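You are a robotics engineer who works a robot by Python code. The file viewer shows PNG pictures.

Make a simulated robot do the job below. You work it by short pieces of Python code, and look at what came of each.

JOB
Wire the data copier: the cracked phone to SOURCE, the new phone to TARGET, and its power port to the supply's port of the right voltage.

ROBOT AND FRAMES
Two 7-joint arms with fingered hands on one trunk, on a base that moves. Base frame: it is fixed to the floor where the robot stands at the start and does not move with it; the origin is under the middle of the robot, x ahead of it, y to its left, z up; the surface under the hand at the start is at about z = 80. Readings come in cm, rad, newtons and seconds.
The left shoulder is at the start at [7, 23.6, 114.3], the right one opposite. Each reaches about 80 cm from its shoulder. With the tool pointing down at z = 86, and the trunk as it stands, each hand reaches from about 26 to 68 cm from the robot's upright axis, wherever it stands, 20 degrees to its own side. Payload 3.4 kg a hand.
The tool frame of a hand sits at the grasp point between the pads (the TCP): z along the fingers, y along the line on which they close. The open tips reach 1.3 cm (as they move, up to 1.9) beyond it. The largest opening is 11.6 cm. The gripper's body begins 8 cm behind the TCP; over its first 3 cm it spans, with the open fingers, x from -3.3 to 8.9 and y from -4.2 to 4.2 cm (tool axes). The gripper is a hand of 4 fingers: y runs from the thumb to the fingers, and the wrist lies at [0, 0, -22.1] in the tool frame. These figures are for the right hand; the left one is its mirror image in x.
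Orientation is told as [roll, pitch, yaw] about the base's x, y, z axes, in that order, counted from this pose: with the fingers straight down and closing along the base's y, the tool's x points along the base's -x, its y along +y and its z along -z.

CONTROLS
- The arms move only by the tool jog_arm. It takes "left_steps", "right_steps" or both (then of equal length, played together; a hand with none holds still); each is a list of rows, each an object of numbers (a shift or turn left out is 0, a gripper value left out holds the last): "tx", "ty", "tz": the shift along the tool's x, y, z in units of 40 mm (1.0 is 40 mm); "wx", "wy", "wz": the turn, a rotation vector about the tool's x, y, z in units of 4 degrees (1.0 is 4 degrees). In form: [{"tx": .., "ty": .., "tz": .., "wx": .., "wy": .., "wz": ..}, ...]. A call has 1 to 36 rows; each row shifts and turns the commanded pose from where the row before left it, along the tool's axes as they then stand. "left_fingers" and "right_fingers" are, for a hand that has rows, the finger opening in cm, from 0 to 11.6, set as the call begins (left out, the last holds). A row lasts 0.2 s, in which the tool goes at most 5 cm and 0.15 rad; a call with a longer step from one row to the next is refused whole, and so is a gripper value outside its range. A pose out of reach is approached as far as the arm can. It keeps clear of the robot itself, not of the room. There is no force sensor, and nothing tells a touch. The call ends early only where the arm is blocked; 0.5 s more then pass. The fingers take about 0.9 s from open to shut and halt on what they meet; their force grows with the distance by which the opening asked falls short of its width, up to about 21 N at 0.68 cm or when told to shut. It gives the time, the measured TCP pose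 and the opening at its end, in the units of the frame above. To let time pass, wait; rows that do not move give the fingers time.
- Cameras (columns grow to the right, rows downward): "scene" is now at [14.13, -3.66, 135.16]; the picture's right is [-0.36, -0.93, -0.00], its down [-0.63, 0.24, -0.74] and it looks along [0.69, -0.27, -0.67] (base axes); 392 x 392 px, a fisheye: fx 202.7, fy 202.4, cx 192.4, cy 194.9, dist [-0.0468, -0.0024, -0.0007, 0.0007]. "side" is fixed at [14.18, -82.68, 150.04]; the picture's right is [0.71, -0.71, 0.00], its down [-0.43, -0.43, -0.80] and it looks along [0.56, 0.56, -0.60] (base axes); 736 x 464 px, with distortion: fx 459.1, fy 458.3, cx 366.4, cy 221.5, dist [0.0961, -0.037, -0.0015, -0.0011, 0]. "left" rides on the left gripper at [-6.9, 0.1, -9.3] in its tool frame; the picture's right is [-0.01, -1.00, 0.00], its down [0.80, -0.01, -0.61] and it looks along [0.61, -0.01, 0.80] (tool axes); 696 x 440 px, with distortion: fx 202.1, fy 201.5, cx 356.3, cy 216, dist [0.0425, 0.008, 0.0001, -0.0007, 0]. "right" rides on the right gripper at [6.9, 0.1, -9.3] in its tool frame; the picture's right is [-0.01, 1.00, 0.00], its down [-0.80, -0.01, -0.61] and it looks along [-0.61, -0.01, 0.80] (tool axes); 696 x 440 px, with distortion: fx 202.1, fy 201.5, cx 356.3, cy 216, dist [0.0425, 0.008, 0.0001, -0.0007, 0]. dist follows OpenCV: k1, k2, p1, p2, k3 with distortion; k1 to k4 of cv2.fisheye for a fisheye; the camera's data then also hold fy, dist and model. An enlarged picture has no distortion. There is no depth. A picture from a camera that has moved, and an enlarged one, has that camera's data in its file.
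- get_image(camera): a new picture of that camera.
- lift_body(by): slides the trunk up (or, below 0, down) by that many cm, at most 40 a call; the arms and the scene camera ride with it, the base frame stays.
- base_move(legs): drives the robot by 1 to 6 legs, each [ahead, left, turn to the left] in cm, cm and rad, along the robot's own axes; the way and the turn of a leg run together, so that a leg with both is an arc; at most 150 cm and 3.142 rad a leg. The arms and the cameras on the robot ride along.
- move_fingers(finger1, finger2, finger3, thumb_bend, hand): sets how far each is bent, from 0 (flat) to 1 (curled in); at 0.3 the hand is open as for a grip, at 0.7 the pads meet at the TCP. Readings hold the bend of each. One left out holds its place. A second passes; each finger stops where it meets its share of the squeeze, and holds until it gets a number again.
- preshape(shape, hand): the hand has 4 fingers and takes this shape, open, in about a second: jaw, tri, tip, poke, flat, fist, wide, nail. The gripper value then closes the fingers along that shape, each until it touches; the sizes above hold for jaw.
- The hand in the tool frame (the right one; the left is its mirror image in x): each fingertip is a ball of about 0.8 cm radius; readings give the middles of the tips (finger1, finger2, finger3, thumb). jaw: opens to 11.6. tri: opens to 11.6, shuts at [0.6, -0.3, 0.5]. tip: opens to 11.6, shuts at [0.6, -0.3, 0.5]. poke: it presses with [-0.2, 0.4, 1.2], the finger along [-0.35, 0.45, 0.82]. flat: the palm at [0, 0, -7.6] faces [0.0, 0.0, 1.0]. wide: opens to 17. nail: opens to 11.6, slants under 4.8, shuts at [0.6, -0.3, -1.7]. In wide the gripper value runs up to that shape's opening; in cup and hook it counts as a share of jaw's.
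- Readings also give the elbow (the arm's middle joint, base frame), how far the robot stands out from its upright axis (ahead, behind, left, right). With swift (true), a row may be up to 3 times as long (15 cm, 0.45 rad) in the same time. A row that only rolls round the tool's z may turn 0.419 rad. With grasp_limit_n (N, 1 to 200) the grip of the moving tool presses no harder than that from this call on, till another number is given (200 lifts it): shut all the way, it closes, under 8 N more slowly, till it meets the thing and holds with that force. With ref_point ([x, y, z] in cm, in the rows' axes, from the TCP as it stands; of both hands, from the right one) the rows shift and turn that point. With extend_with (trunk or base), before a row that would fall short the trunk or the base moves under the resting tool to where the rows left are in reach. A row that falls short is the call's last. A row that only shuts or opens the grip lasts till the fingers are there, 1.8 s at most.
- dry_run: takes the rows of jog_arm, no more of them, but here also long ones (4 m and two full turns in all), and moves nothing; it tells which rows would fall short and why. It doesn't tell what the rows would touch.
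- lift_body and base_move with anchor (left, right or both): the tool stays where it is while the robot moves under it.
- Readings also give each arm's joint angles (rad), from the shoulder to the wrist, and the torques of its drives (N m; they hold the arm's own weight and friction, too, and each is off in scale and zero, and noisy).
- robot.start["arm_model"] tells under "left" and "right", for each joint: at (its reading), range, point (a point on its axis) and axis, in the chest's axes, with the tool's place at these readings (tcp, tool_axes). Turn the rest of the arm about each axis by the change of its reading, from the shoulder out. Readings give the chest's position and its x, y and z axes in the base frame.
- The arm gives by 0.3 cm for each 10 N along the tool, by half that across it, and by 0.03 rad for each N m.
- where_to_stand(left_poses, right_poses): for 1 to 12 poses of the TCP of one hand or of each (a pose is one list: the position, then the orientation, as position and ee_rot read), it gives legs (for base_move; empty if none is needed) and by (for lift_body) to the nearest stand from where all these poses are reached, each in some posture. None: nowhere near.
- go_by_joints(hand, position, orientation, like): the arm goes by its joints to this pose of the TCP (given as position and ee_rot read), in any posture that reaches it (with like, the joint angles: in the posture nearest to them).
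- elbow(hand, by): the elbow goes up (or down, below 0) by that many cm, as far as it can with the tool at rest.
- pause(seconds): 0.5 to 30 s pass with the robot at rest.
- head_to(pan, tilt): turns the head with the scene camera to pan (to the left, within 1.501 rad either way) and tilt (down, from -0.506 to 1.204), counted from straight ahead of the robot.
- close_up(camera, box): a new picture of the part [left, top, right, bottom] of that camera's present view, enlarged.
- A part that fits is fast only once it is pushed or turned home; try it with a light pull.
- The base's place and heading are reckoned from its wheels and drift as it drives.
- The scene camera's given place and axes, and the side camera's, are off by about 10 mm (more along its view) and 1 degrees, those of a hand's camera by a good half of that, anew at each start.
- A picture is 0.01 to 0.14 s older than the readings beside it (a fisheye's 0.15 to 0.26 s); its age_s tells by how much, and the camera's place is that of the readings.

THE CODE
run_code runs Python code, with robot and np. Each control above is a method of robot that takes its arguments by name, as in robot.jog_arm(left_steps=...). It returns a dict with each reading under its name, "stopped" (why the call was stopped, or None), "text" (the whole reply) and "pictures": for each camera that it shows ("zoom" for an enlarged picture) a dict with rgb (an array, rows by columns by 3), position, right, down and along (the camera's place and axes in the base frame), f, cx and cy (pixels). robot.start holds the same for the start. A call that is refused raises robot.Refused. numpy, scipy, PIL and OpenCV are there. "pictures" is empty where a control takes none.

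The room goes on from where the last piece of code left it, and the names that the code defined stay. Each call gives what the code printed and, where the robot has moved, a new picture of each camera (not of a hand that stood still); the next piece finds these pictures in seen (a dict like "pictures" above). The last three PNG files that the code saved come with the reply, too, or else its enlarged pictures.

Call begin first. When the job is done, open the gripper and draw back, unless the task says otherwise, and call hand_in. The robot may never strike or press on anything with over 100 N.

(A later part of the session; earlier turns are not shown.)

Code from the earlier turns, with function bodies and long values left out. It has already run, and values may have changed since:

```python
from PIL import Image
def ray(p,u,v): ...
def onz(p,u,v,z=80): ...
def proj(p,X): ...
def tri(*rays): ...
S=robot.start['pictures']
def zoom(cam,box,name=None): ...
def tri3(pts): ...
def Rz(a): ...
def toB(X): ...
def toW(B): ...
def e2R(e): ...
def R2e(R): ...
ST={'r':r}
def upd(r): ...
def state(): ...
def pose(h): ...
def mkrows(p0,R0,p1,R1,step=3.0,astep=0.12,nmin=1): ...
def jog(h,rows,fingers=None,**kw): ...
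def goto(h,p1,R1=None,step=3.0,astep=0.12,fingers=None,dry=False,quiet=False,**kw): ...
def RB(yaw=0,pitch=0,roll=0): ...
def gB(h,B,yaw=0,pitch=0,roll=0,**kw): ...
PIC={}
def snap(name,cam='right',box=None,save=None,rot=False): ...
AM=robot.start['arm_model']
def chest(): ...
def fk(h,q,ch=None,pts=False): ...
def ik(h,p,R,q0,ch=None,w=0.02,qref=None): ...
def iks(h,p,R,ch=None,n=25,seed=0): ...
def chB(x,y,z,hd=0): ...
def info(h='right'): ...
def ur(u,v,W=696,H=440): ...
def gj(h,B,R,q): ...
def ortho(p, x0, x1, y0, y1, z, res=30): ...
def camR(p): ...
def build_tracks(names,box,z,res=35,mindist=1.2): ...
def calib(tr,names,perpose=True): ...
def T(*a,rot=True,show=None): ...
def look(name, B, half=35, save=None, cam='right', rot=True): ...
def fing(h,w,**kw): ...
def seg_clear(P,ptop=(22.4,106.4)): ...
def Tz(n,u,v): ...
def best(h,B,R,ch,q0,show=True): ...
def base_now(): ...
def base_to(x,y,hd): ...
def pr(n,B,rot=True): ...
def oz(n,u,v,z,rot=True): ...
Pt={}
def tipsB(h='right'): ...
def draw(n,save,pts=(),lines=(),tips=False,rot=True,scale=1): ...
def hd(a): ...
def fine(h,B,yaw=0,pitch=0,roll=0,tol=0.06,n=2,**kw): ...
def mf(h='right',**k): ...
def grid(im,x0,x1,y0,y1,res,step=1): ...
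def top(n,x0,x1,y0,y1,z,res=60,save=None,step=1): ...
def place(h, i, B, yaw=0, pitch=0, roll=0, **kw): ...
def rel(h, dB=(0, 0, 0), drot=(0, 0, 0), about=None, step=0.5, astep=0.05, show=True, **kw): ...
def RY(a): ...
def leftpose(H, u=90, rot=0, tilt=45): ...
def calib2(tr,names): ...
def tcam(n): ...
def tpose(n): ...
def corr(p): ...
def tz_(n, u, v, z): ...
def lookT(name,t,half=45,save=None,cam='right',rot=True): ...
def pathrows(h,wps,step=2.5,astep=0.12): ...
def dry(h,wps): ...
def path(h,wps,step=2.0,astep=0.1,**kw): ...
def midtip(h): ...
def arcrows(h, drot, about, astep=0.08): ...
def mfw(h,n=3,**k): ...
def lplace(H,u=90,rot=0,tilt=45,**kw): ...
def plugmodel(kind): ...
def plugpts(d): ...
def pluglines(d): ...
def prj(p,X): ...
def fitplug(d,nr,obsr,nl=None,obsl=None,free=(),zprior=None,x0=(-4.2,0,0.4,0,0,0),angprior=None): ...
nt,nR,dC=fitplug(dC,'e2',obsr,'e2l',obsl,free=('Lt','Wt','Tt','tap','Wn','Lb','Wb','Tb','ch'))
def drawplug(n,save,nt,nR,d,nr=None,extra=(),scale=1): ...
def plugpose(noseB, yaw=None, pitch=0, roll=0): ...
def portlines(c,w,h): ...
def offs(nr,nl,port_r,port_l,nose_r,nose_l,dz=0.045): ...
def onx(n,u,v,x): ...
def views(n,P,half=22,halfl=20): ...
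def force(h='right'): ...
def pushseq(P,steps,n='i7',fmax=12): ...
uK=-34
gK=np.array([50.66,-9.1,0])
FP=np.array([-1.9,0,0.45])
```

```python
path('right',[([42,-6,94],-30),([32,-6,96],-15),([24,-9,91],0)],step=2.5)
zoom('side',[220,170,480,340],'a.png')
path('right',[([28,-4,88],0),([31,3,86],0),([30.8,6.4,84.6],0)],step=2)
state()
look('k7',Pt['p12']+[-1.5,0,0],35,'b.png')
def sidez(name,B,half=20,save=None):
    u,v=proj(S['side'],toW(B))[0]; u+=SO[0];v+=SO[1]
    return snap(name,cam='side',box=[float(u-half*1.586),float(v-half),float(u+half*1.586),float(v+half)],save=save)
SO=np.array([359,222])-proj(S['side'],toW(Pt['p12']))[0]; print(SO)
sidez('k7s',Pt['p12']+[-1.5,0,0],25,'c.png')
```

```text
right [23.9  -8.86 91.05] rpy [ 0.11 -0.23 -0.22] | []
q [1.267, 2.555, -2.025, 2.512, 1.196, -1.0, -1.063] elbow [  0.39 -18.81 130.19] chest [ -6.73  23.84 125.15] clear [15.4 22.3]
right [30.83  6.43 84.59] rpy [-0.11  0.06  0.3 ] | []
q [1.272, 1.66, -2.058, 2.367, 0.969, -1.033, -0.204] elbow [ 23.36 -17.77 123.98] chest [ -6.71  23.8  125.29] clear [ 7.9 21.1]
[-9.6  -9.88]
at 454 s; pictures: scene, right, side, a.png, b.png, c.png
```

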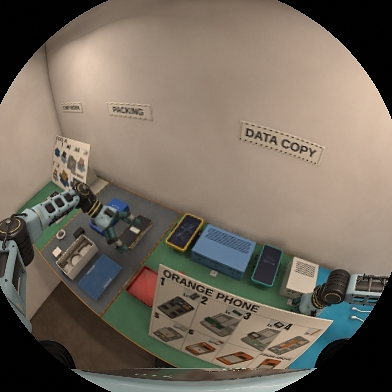

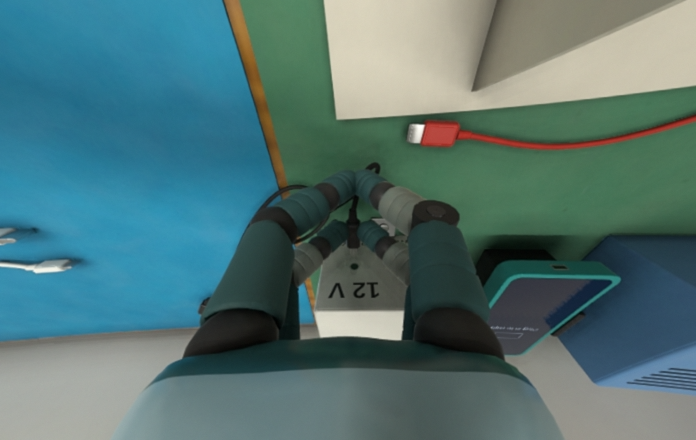

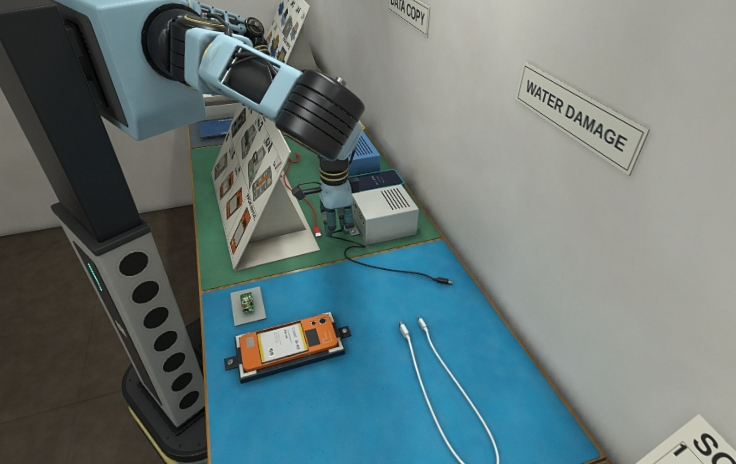

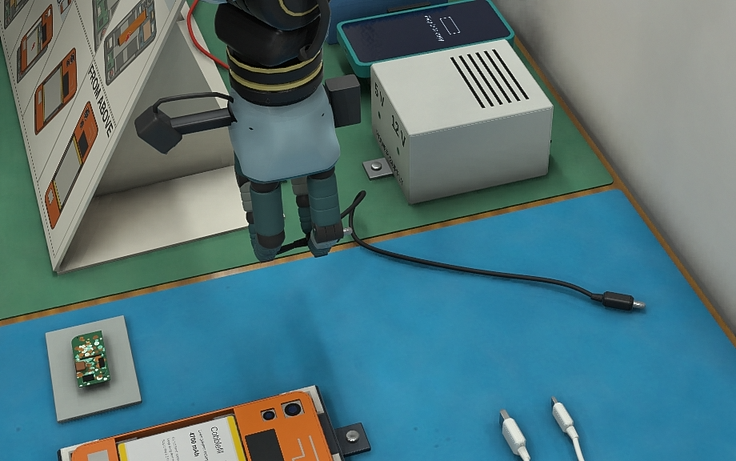

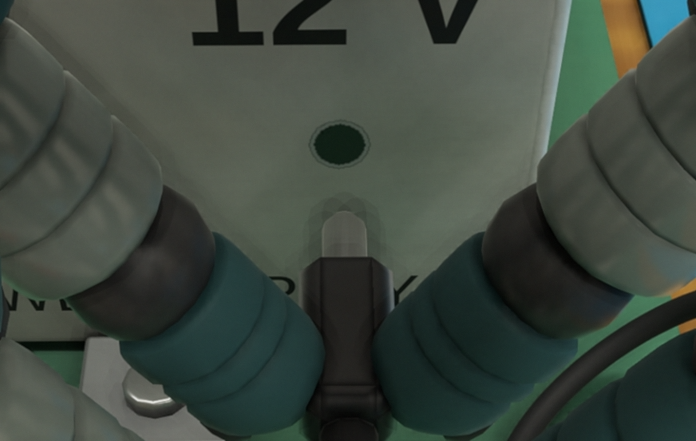

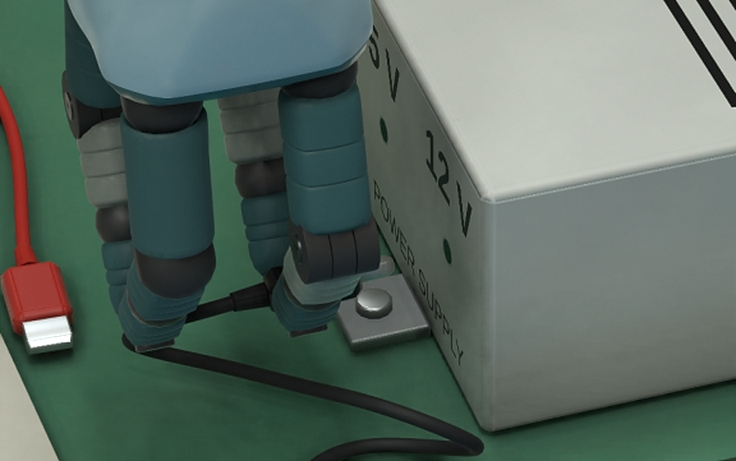

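```python
def relvec(nr,ns,port_r,port_s,nose_r,nose_s,P,rot_s=False):
    # nose->port vector from two views; each view's ray through the port is shifted onto the known port point
    rays=[]
    for n,pu,nu,rot in ((nr,port_r,nose_r,True),(ns,port_s,nose_s,rot_s)):
        p=corr(PIC[n]);H,W=p['rgb'].shape[:2]
        f=lambda uv: ray(p,*(ur(*uv,W,H) if rot else uv))
        o,d=f(pu);v=toW(P)-o;sh=v-d*(v@d);o2,d2=f(nu);rays.append((o2+sh,d2))
    X,e=tri(*rays);d=P-toB(X);print('port - nose',d,np.round(e,2));return d
d=relvec('k7','k7s',(339.5,144),(447,250),(345,217),(396,263),Pt['p12'])
rel('right',d-[0.35,0,0],step=0.4); state()
look('k8',Pt['p12']+[-0.8,0,0],25,'a.png'); sidez('k8s',Pt['p12']+[-1.0,0,0],18,'b.png')
```

```text
port - nose [1.36 0.05 0.05] [0. 0.]
right [32.03  6.51 84.49] rpy [0.06 0.17 0.3 ] w 0.02
at 455 s; pictures: scene, right, side, a.png, b.png
```

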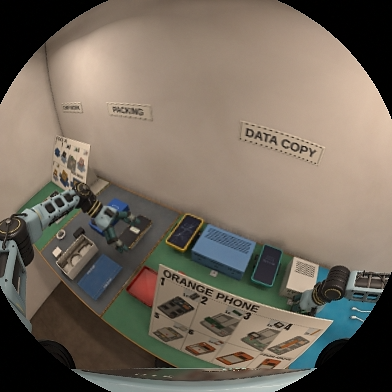

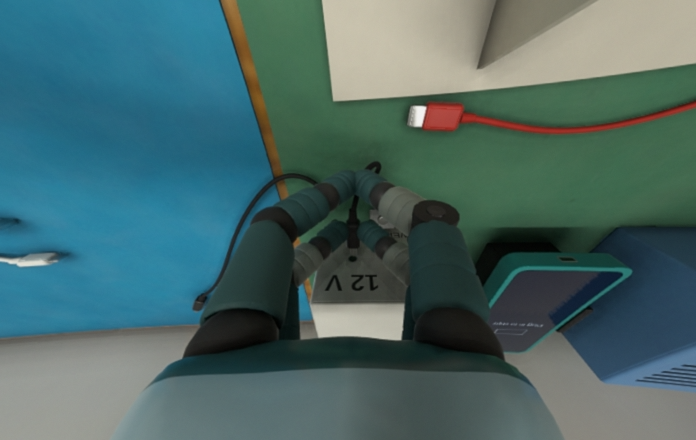

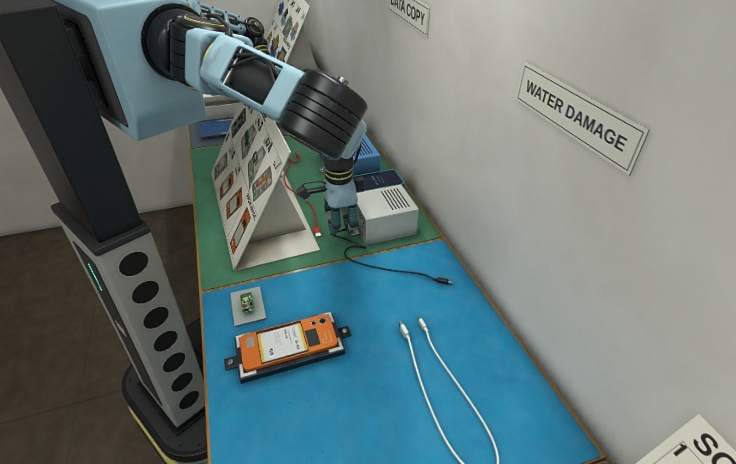

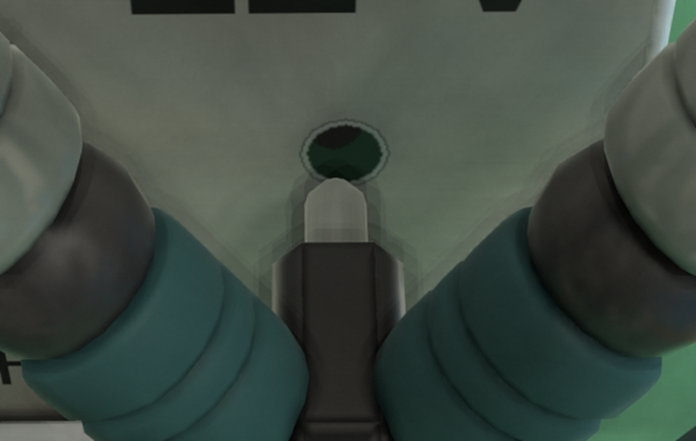

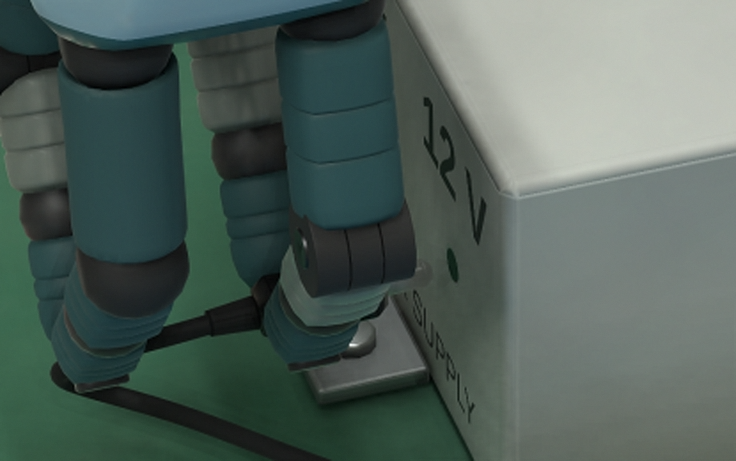

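```python
d=relvec('k8','k8s',(345,152),(453,265),(336,188),(433,271),Pt['p12'])
def pushseq2(P,steps,n='k9',fmax=14,second='side',step=0.15):
    ims=[]
    for d in steps:
        rel('right',d,step=step,show=False); F=force()
        print(np.round(d,2),'tcp',toB(pose('right')[0]),'F',F,ST['r']['right_fingertips'][1:3])
        look(n,P+[-0.5,0,0],22)
        if second=='side': b=sidez(n+'s',P+[-1,0,0],18)['rgb'][130:370,170:570]
        else: b=look(n+'l',P+[-0.5,0,0],20,cam='left')['rgb'][::-1,::-1][100:340,240:640]
        ims.append(np.hstack([PIC[n]['rgb'][::-1,::-1][100:340,170:530],b]))
        if F[0]>fmax: break
    Image.fromarray(np.vstack(ims)).save('a.png')
pushseq2(Pt['p12'],[d-[0.1,0,0],[0.35,0,0],[0.35,0,0],[0.35,0,0]])
```

```text
port - nose [ 0.35 -0.08  0.11] [0. 0.]
[ 0.25 -0.08  0.11] tcp [32.25  6.49 84.84] F [-0.78 -0.5 ] [[-1.94, 1.08, 0.4], [-1.97, -0.94, 0.34]]
[0.35 0.   0.  ] tcp [32.4   6.62 84.74] F [1.41 0.7 ] [[-1.94, 1.08, 0.4], [-1.97, -0.94, 0.34]]
[0.35 0.   0.  ] tcp [32.71  6.51 84.64] F [4.03 0.16] [[-1.94, 1.08, 0.4], [-1.97, -0.94, 0.34]]
[0.35 0.   0.  ] tcp [32.85  6.47 84.82] F [ 7.56 -0.21] [[-1.94, 1.08, 0.4], [-1.97, -0.94, 0.34]]
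at 459 s; pictures: scene, right, side, a.png
```

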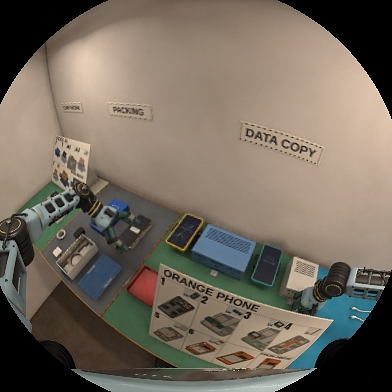

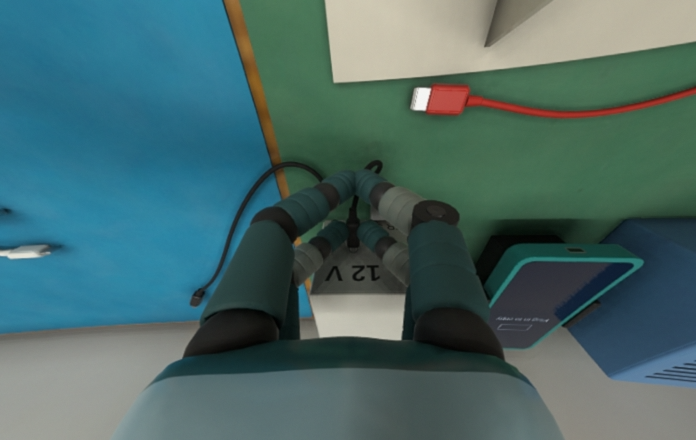

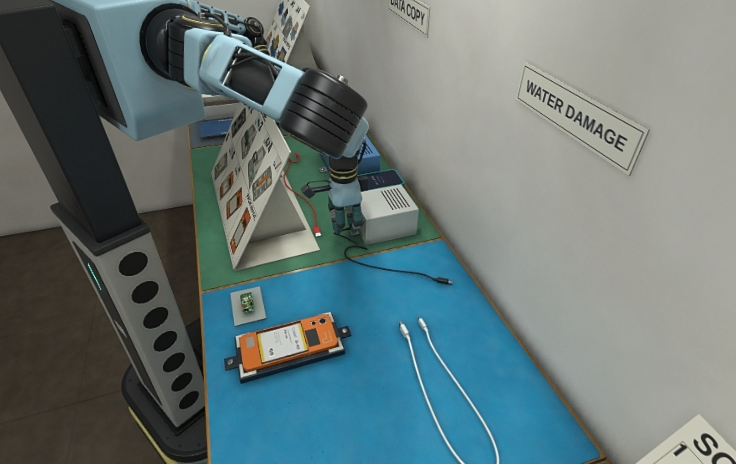

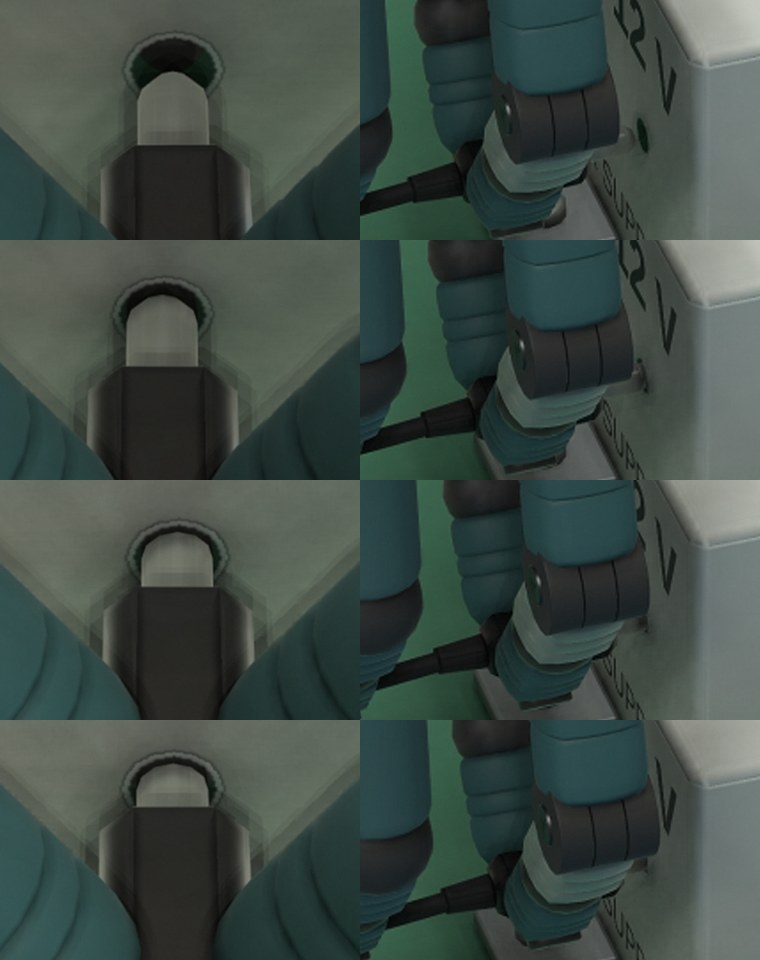

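```python
import inspect
P=Pt['p12']
upd(robot.pause(seconds=0.5))
print(force(), toB(pose('right')[0]), ST['r']['right_fingertips'], ST['r']['right_gripper_width'])
look('k9',P+[-1.5,0,0],30,'a.png')
sidez('k9s',P+[-1.5,0,0],22,'b.png')
snap('full',cam='right',save='c.png')
```

```text
[8.14 0.04] [32.86  6.47 84.82] [[1.89, 0.69, 0.53], [-1.94, 1.08, 0.4], [-1.97, -0.94, 0.34], [1.93, -0.23, 0.53]] 0.02
at 459 s; pictures: scene, side, a.png, b.png, c.png
```

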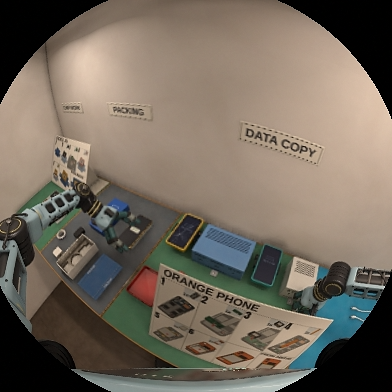

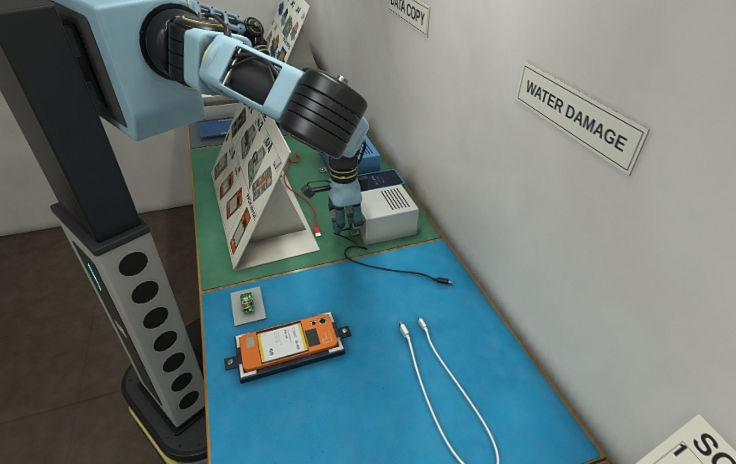

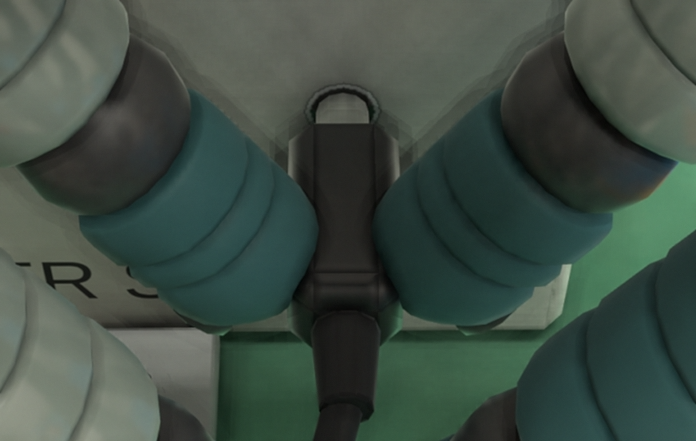

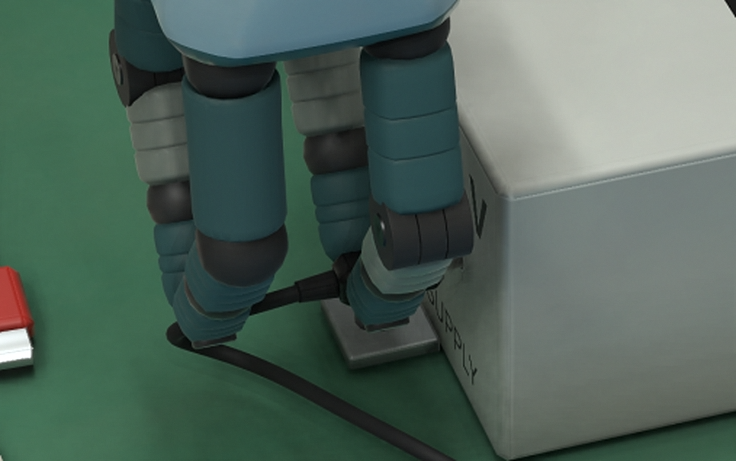

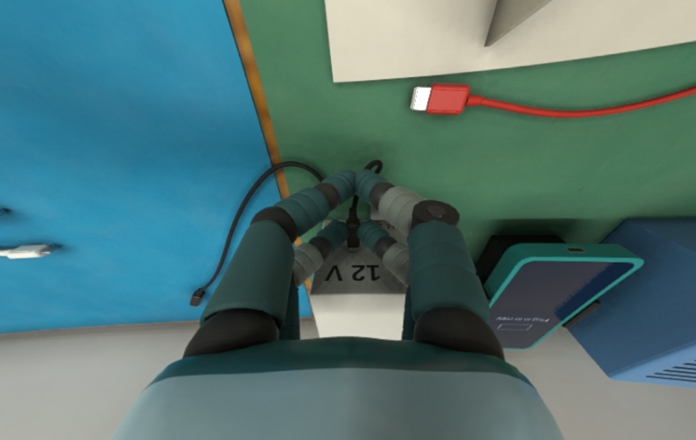

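```python
pushseq2(P,[[0.3,0,0],[0.3,0,0]],fmax=14)
```

```text
[0.3 0.  0. ] tcp [33.31  6.4  84.76] F [8.06 0.31] [[-1.94, 1.08, 0.4], [-1.97, -0.94, 0.34]]
[0.3 0.  0. ] tcp [33.46  6.49 84.83] F [10.23  0.6 ] [[-1.94, 1.08, 0.4], [-1.97, -0.94, 0.34]]
at 461 s; pictures: scene, right, side, a.png
```

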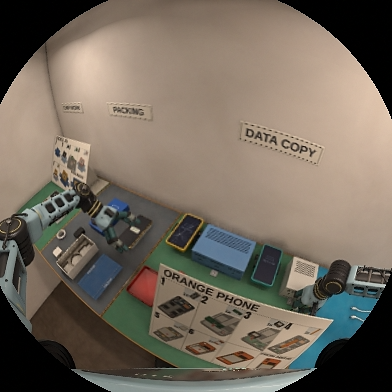

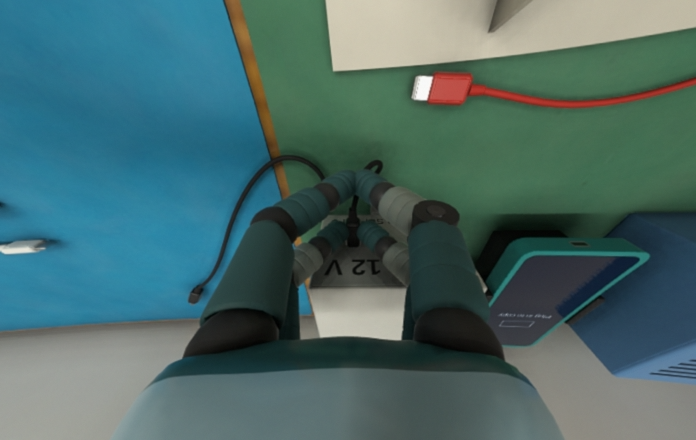

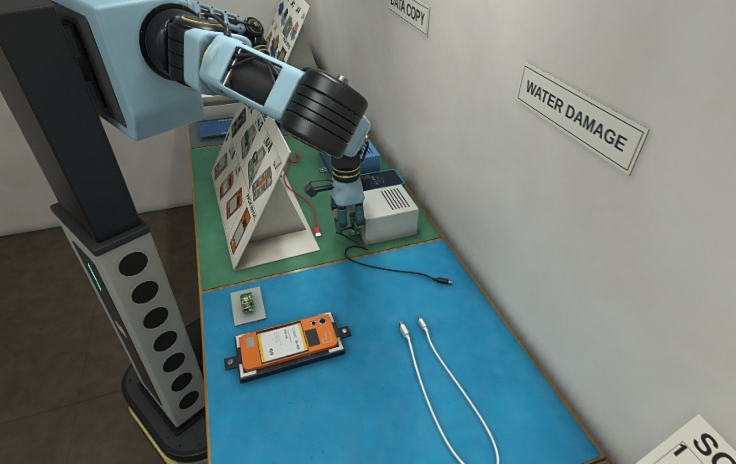

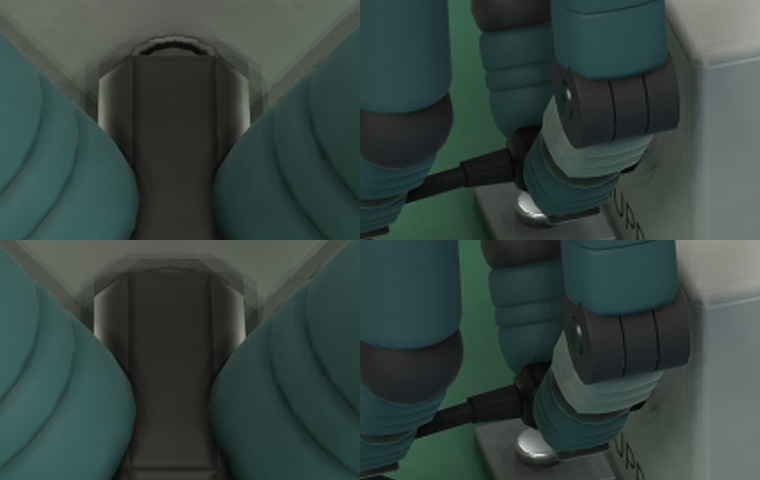

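```python
pushseq2(P,[[0.2,0,0],[-0.6,0,0],[-0.55,0,0],[-0.25,0,0]],fmax=20)
```

```text
[0.2 0.  0. ] tcp [33.49  6.49 84.81] F [12.49  0.63] [[-1.94, 1.08, 0.4], [-1.97, -0.94, 0.34]]
[-0.6  0.   0. ] tcp [33.41  6.5  84.81] F [3.63 0.66] [[-1.94, 1.08, 0.4], [-1.97, -0.94, 0.34]]
[-0.55  0.    0.  ] tcp [33.26  6.45 84.53] F [-5.74 -0.57] [[-1.94, 1.08, 0.4], [-1.97, -0.94, 0.34]]
[-0.25  0.    0.  ] tcp [32.98  6.53 84.7 ] F [-8.88 -0.61] [[-1.94, 1.08, 0.4], [-1.97, -0.94, 0.34]]
at 465 s; pictures: scene, right, side, a.png
```

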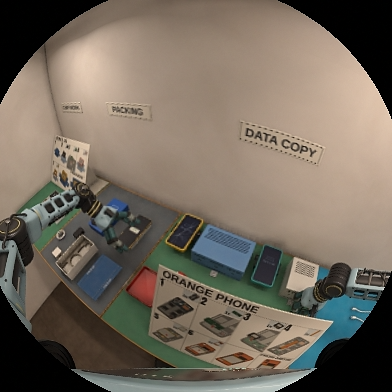

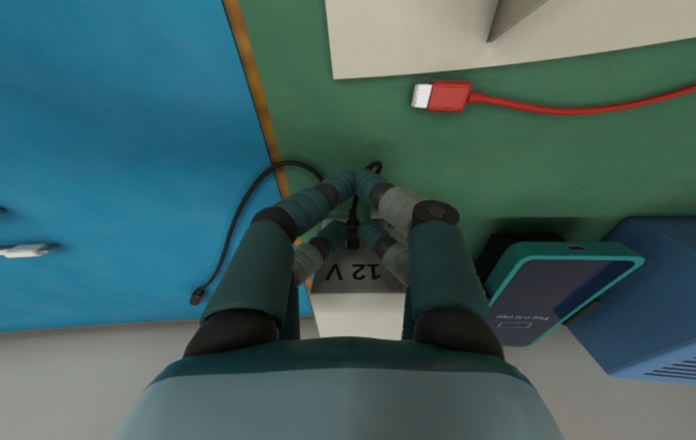

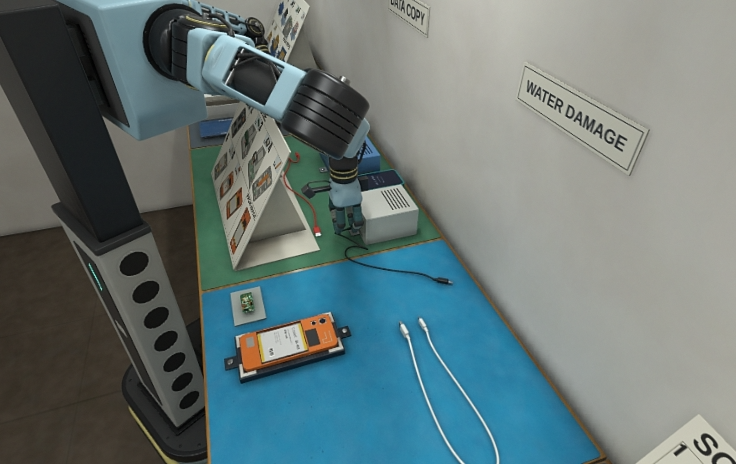

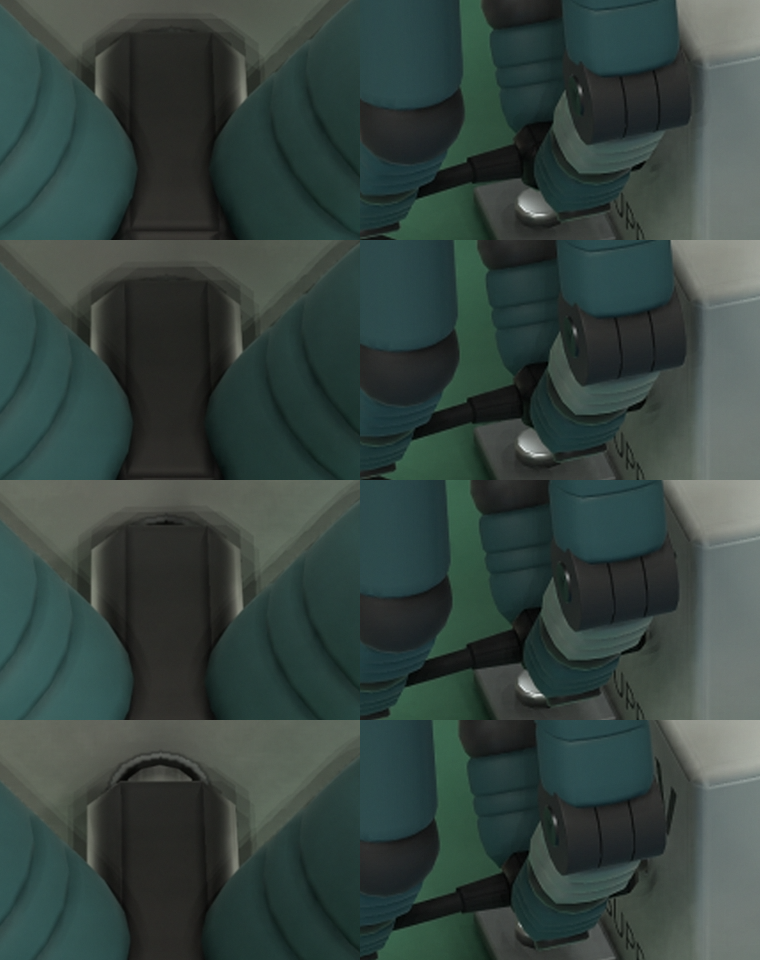

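```python
pushseq2(P,[[0.8,0,0],[0.4,0,0],[0.3,0,0],[-0.65,0,0]],fmax=20)
```

```text
[0.8 0.  0. ] tcp [33.13  6.5  84.71] F [ 4.   -1.09] [[-1.94, 1.08, 0.4], [-1.97, -0.94, 0.34]]
[0.4 0.  0. ] tcp [33.43  6.38 84.87] F [ 7.36 -0.65] [[-1.94, 1.08, 0.4], [-1.97, -0.94, 0.34]]
[0.3 0.  0. ] tcp [33.43  6.44 84.78] F [11.31  0.21] [[-1.94, 1.08, 0.4], [-1.97, -0.94, 0.34]]
[-0.65  0.    0.  ] tcp [33.27  6.59 84.76] F [2.51 0.46] [[-1.94, 1.08, 0.4], [-1.97, -0.94, 0.34]]
at 469 s; pictures: scene, right, side, a.png
```

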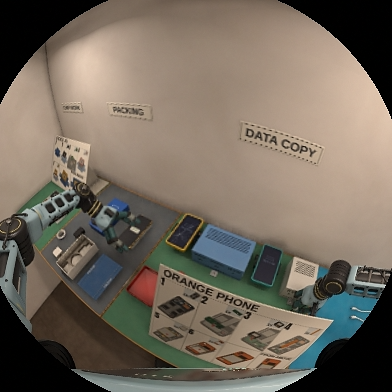

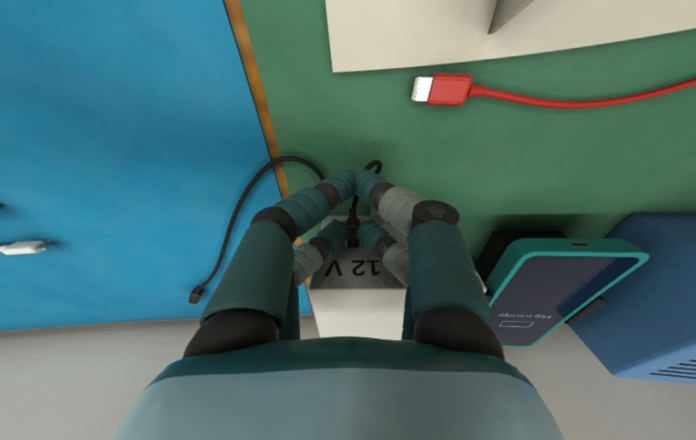

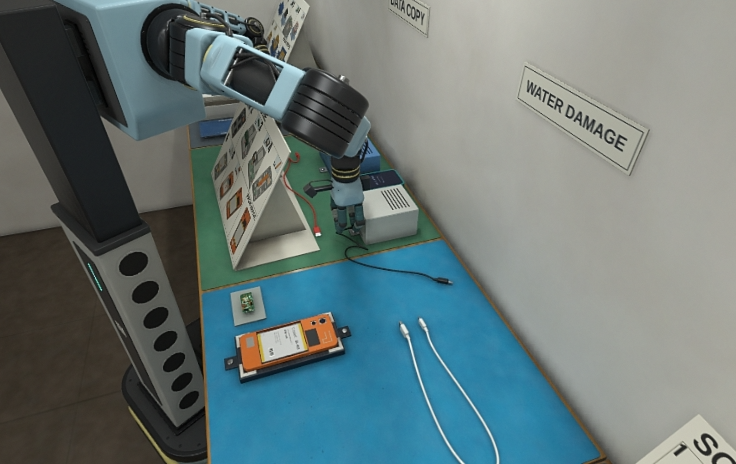

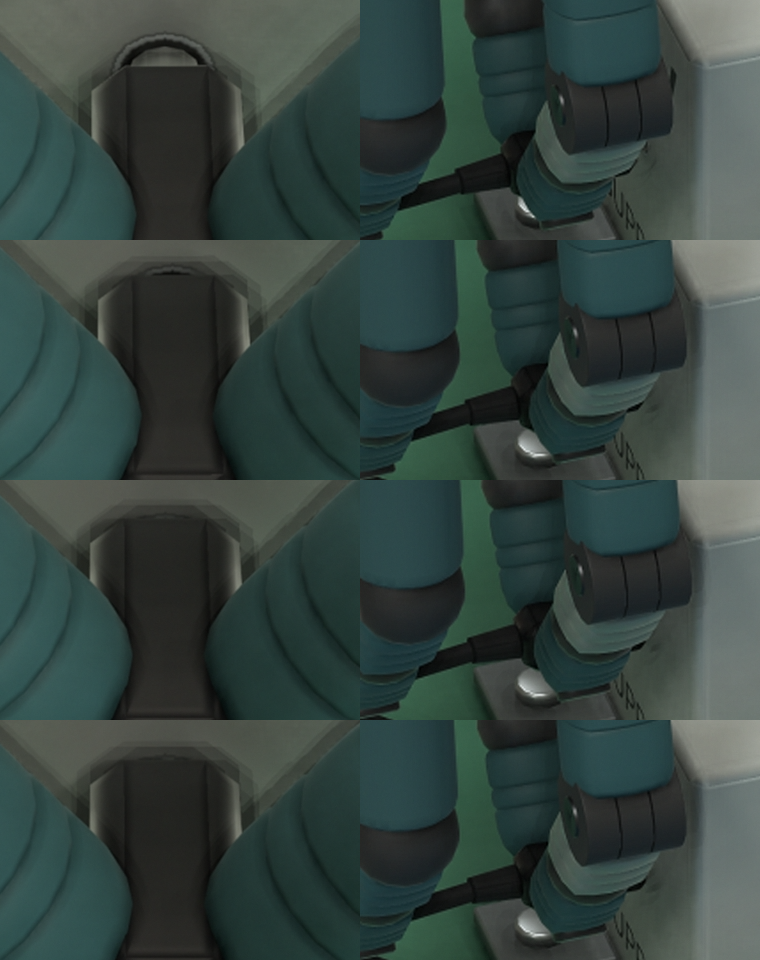

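```python
rel('right',[-0.12,0,0])
fing('right',3.2)
rel('right',[-0.5,0,0.5])
rel('right',[0,0,5.5],step=1.0)
look('k9',P+[-1.5,0,0],40,'a.png')
sidez('k9s',P+[-2.5,0,-1],30,'b.png')
info()
```

```text
right [33.25  6.59 84.76] rpy [0.11 0.17 0.24] w 0.02
tip w 3.11 bend [0.59, 0.59, 0.59, 0.59] tips [[1.87, 2.38, 0.61], [-1.89, 2.43, 0.45], [-1.85, -2.39, 0.47], [1.85, -2.36, 0.51]]
right [32.84  6.5  85.2 ] rpy [-0.    0.11  0.36] w 3.11
right [32.9   6.52 90.77] rpy [-0.    0.11  0.36] w 3.11
q [1.337, 1.785, -1.857, 2.449, 1.19, -1.21, -0.351] elbow [ 20.71 -19.34 124.68] chest [ -6.68  23.9  124.73] clear [12.  21.2]
at 473 s; pictures: scene, right, side, a.png, b.png
```

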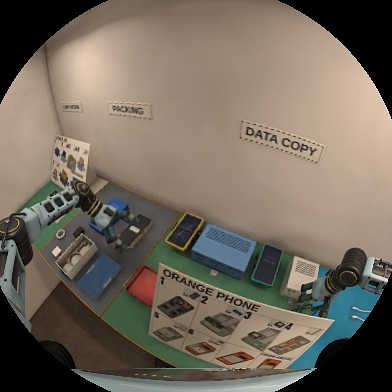

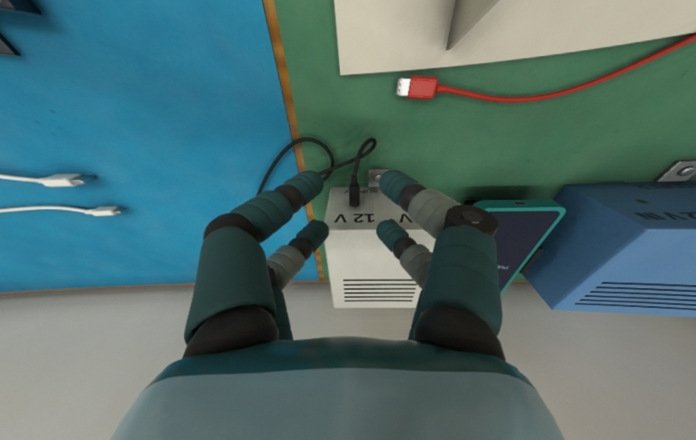

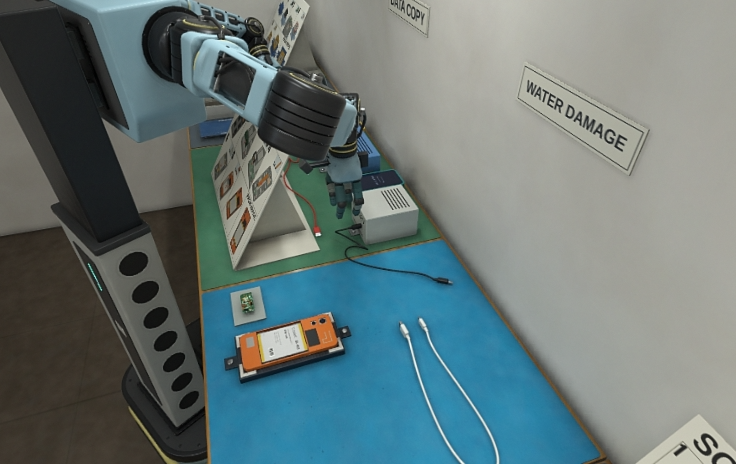

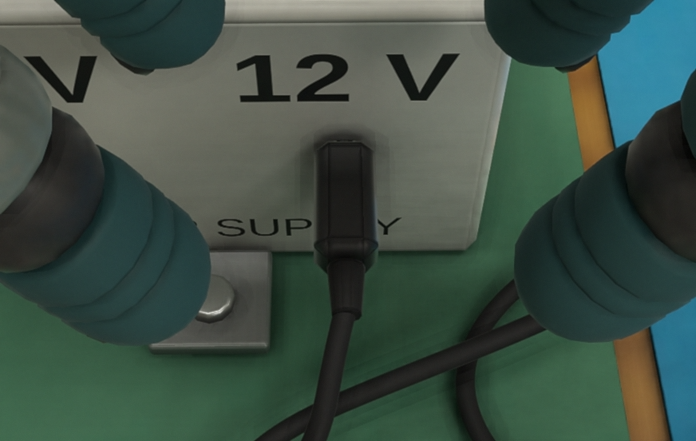

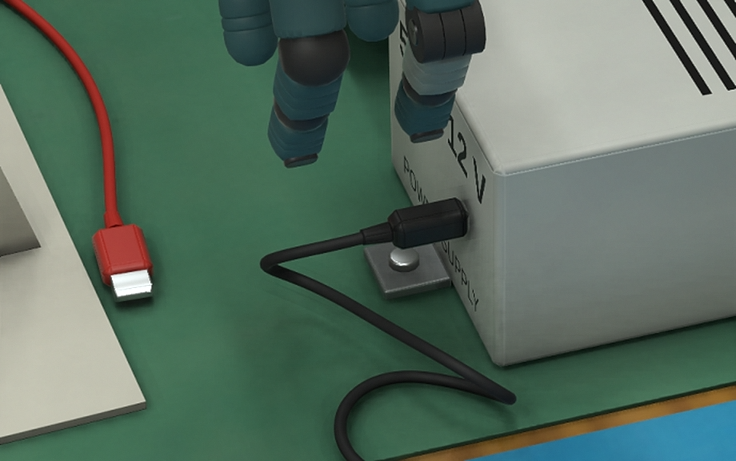

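```python
look('ra',[27.7,12,80.4],25,'a.png')
sidez('ras',[27.7,12,80.4],14,'b.png')
print(AM['right'][6] , AM['right'][5]['range'],AM['right'][4]['range'])
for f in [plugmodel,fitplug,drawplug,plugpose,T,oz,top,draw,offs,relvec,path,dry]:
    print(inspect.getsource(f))
print(dC)
```

```text
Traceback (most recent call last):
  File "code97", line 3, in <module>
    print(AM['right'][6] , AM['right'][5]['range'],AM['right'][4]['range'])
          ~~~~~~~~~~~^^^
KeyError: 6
at 473 s; pictures: a.png, b.png
```

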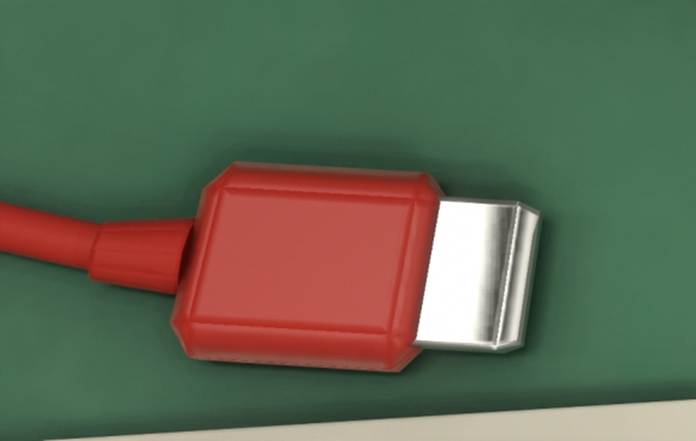

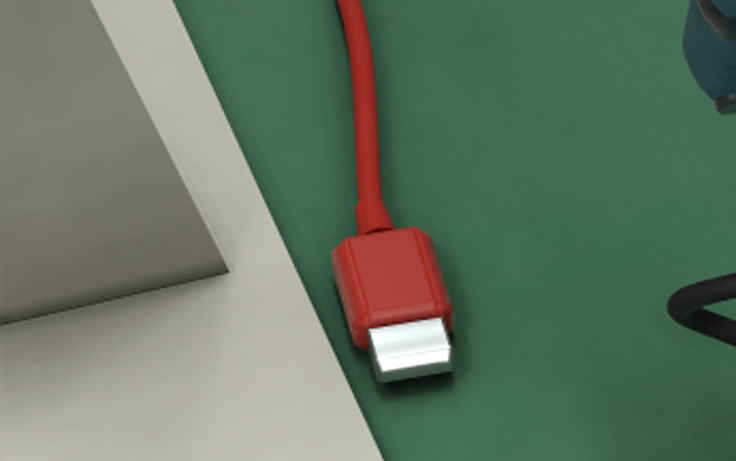

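```python
snap('r0')
path('right',[([33,8,90.5],-30),([32.5,12,89.5],-90)])
look('ra2',[27.7,12,80.4],45,'a.png')
top('ra2',23,34,6,20,80.6,res=60,save='b.png')
```

```text
right [32.54 11.87 89.41] rpy [ -0.06  -0.29 -89.94] | []
q [1.255, 1.518, -1.82, 2.402, 1.122, -1.218, 1.466] elbow [ 27.15 -15.54 123.32] chest [ -6.7   23.83 125.19] clear [11.4 20.2]
at 477 s; pictures: scene, right, side, a.png, b.png
```

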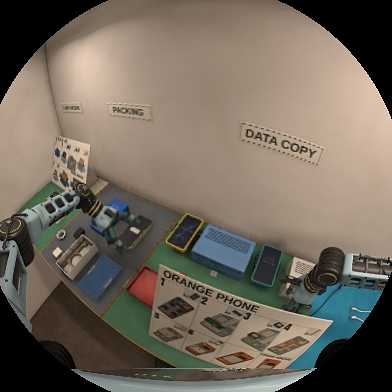

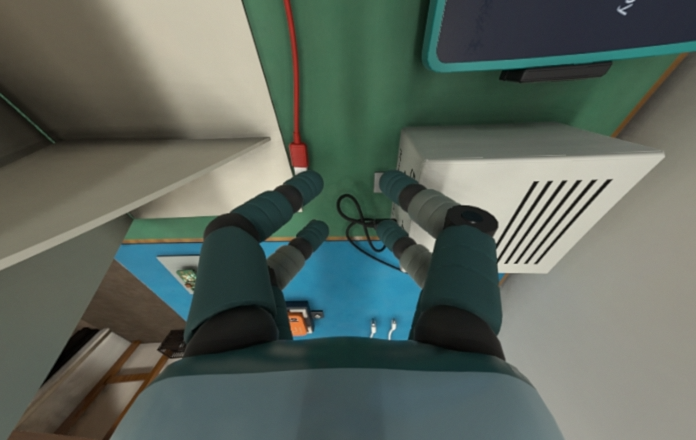

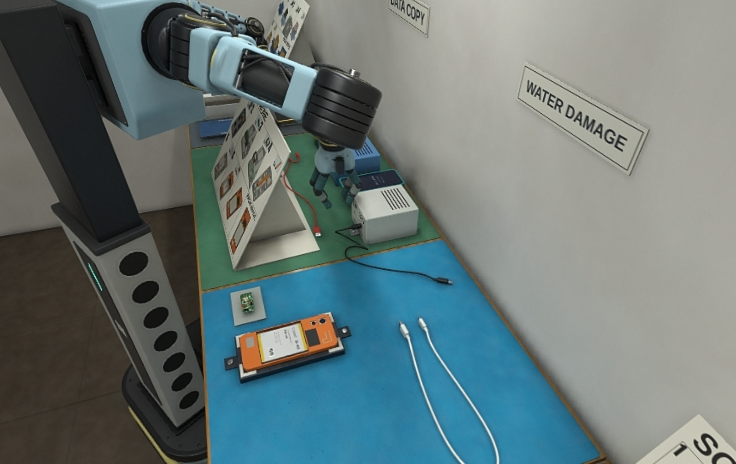

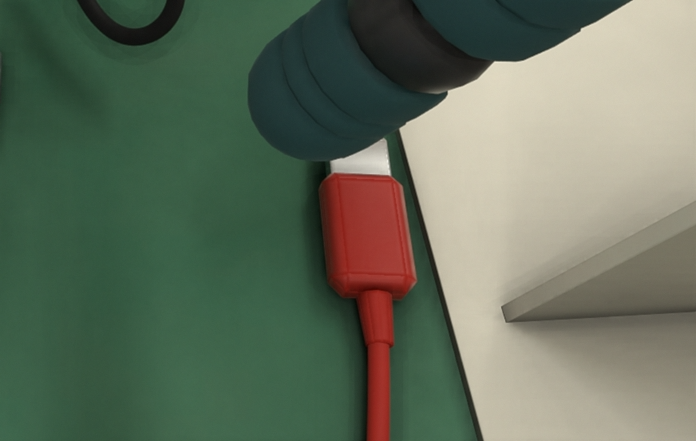

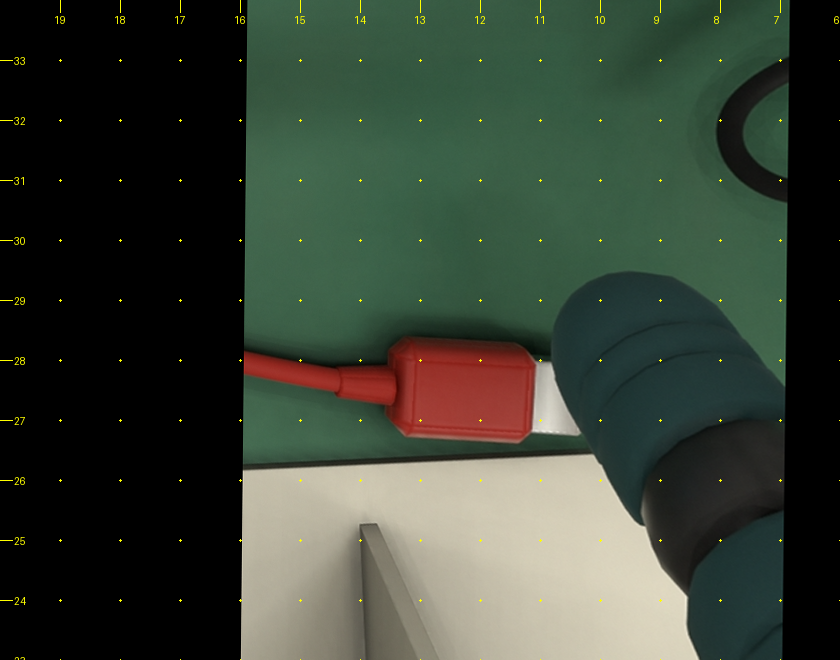

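```python
print('gusset tip',T(('r0',448,49),('ra2',*ur(696-1-507,440-1-322)),rot=False) if False else '')
print(oz('ra2',507,322,80.25),oz('ra2',470,400,80.0),oz('ra2',415,200,80.0))
R=RB(-90,8); p=toW([31.4,12.2,81.4])-R@np.array([-1.9,0,0.45])
q,e=ik('right',p,R,np.array(ST['r']['right_joint angles']));print(q,e,seg_clear(fk('right',q,pts=True)[2]))
place('right',[-1.9,0,0.45],[31.4,12.1,84.5],-90,8)
info()
mfw('right',finger3=0.38,finger2=0.6,finger1=0.6,thumb_bend=0.6)
print(tipsB('right'))
sidez('s',[28,12,84],40,'b.png')
```

```text
gusset tip 
[25.09 13.9  80.25] [26.02 15.18 80.  ] [26.21 11.41 80.  ]
[ 1.1   1.41 -1.92  2.25  0.94 -0.89  1.53] 1.2089694783352208e-05 [ 8.4 19.1]
right at [31.52 14.   85.19] err [ 0.12  0.09 -0.02] ang [ 0.19 -0.   -0.11] None
q [1.194, 1.506, -1.906, 2.361, 1.014, -0.97, 1.492] elbow [ 26.92 -15.56 121.89] chest [ -6.78  23.94 124.5 ] clear [ 8.7 19.4]
[0.6, 0.6, 0.38, 0.6] [[1.97, 2.16, 0.54], [-1.89, 2.2, 0.35], [-1.89, -5.42, 0.54], [1.92, -2.28, 0.48]]
[[33.68 16.01 84.92]
 [33.71 12.17 84.57]
 [26.09 12.21 84.38]
 [29.24 15.96 84.97]]
at 481 s; pictures: scene, right, side, b.png
```

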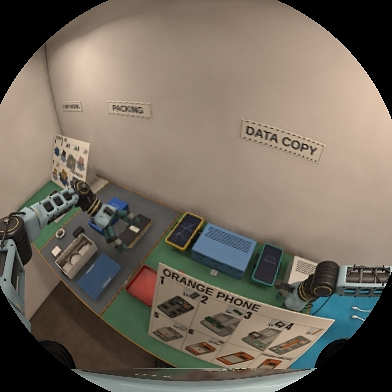

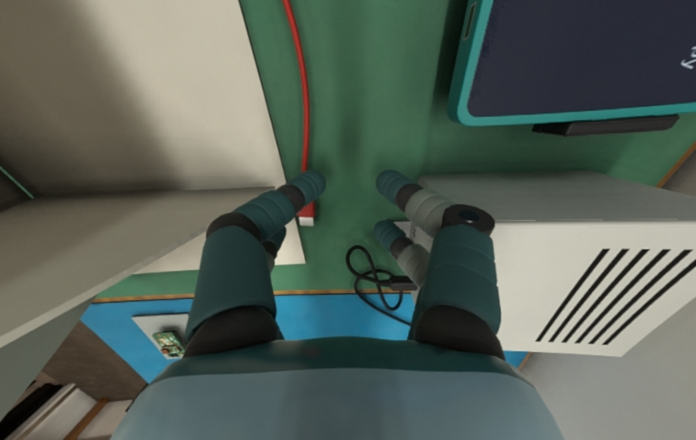

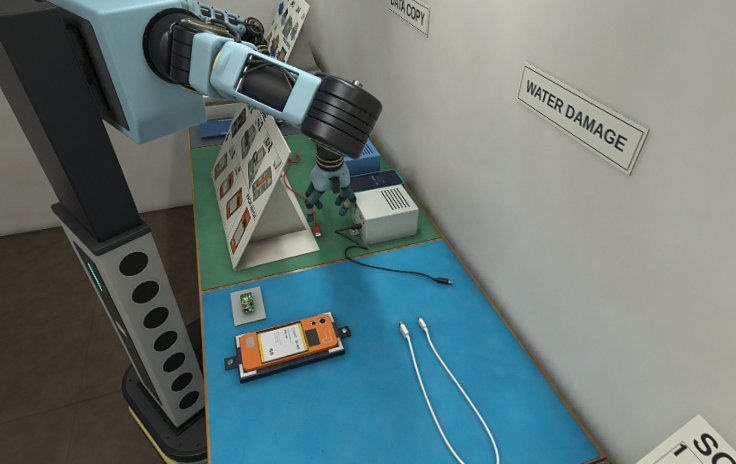

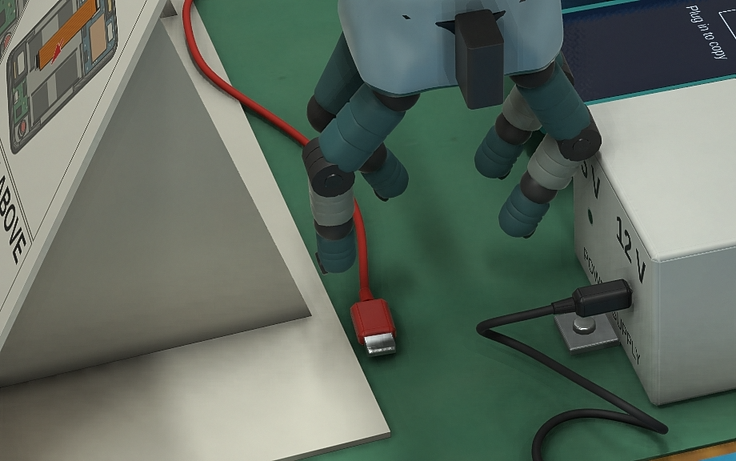

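```python
mfw('right',finger3=0.385,finger2=0.63,finger1=0.63,thumb_bend=0.62)
place('right',2,[25.65,12.2,84.3],-90,8)
print(tipsB('right'))
place('right',2,[25.65,12.2,81.35],-90,8,step=0.6)
print(tipsB('right'),force());info()
sidez('s',[29,12,83],32,'b.png')
look('x',[28.5,12,80.5],70,'a.png')
```

```text
[0.63, 0.63, 0.38, 0.62] [[1.86, 1.76, 0.45], [-1.96, 1.95, 0.41], [-1.89, -5.42, 0.54], [1.97, -1.95, 0.51]]
right at [31.33 14.01 85.21] err [0.26 0.02 0.11] ang [ 0.08 -0.   -0.11] None
[[33.1  15.91 85.03]
 [33.28 12.13 84.53]
 [25.91 12.23 84.41]
 [29.39 16.04 84.98]]
right at [31.05 13.84 82.33] err [-0.02 -0.15  0.18] ang [ 0.37 -0.23 -0.09] None
[[32.81 15.75 82.16]
 [33.   11.96 81.65]
 [25.63 12.06 81.5 ]
 [29.1  15.87 82.1 ]] [-0.48  0.14]
q [1.124, 1.442, -1.936, 2.299, 0.92, -0.899, 1.552] elbow [ 27.68 -14.75 120.87] chest [ -6.79  23.94 124.5 ] clear [ 7.7 18.8]
at 486 s; pictures: scene, right, side, b.png, a.png
```

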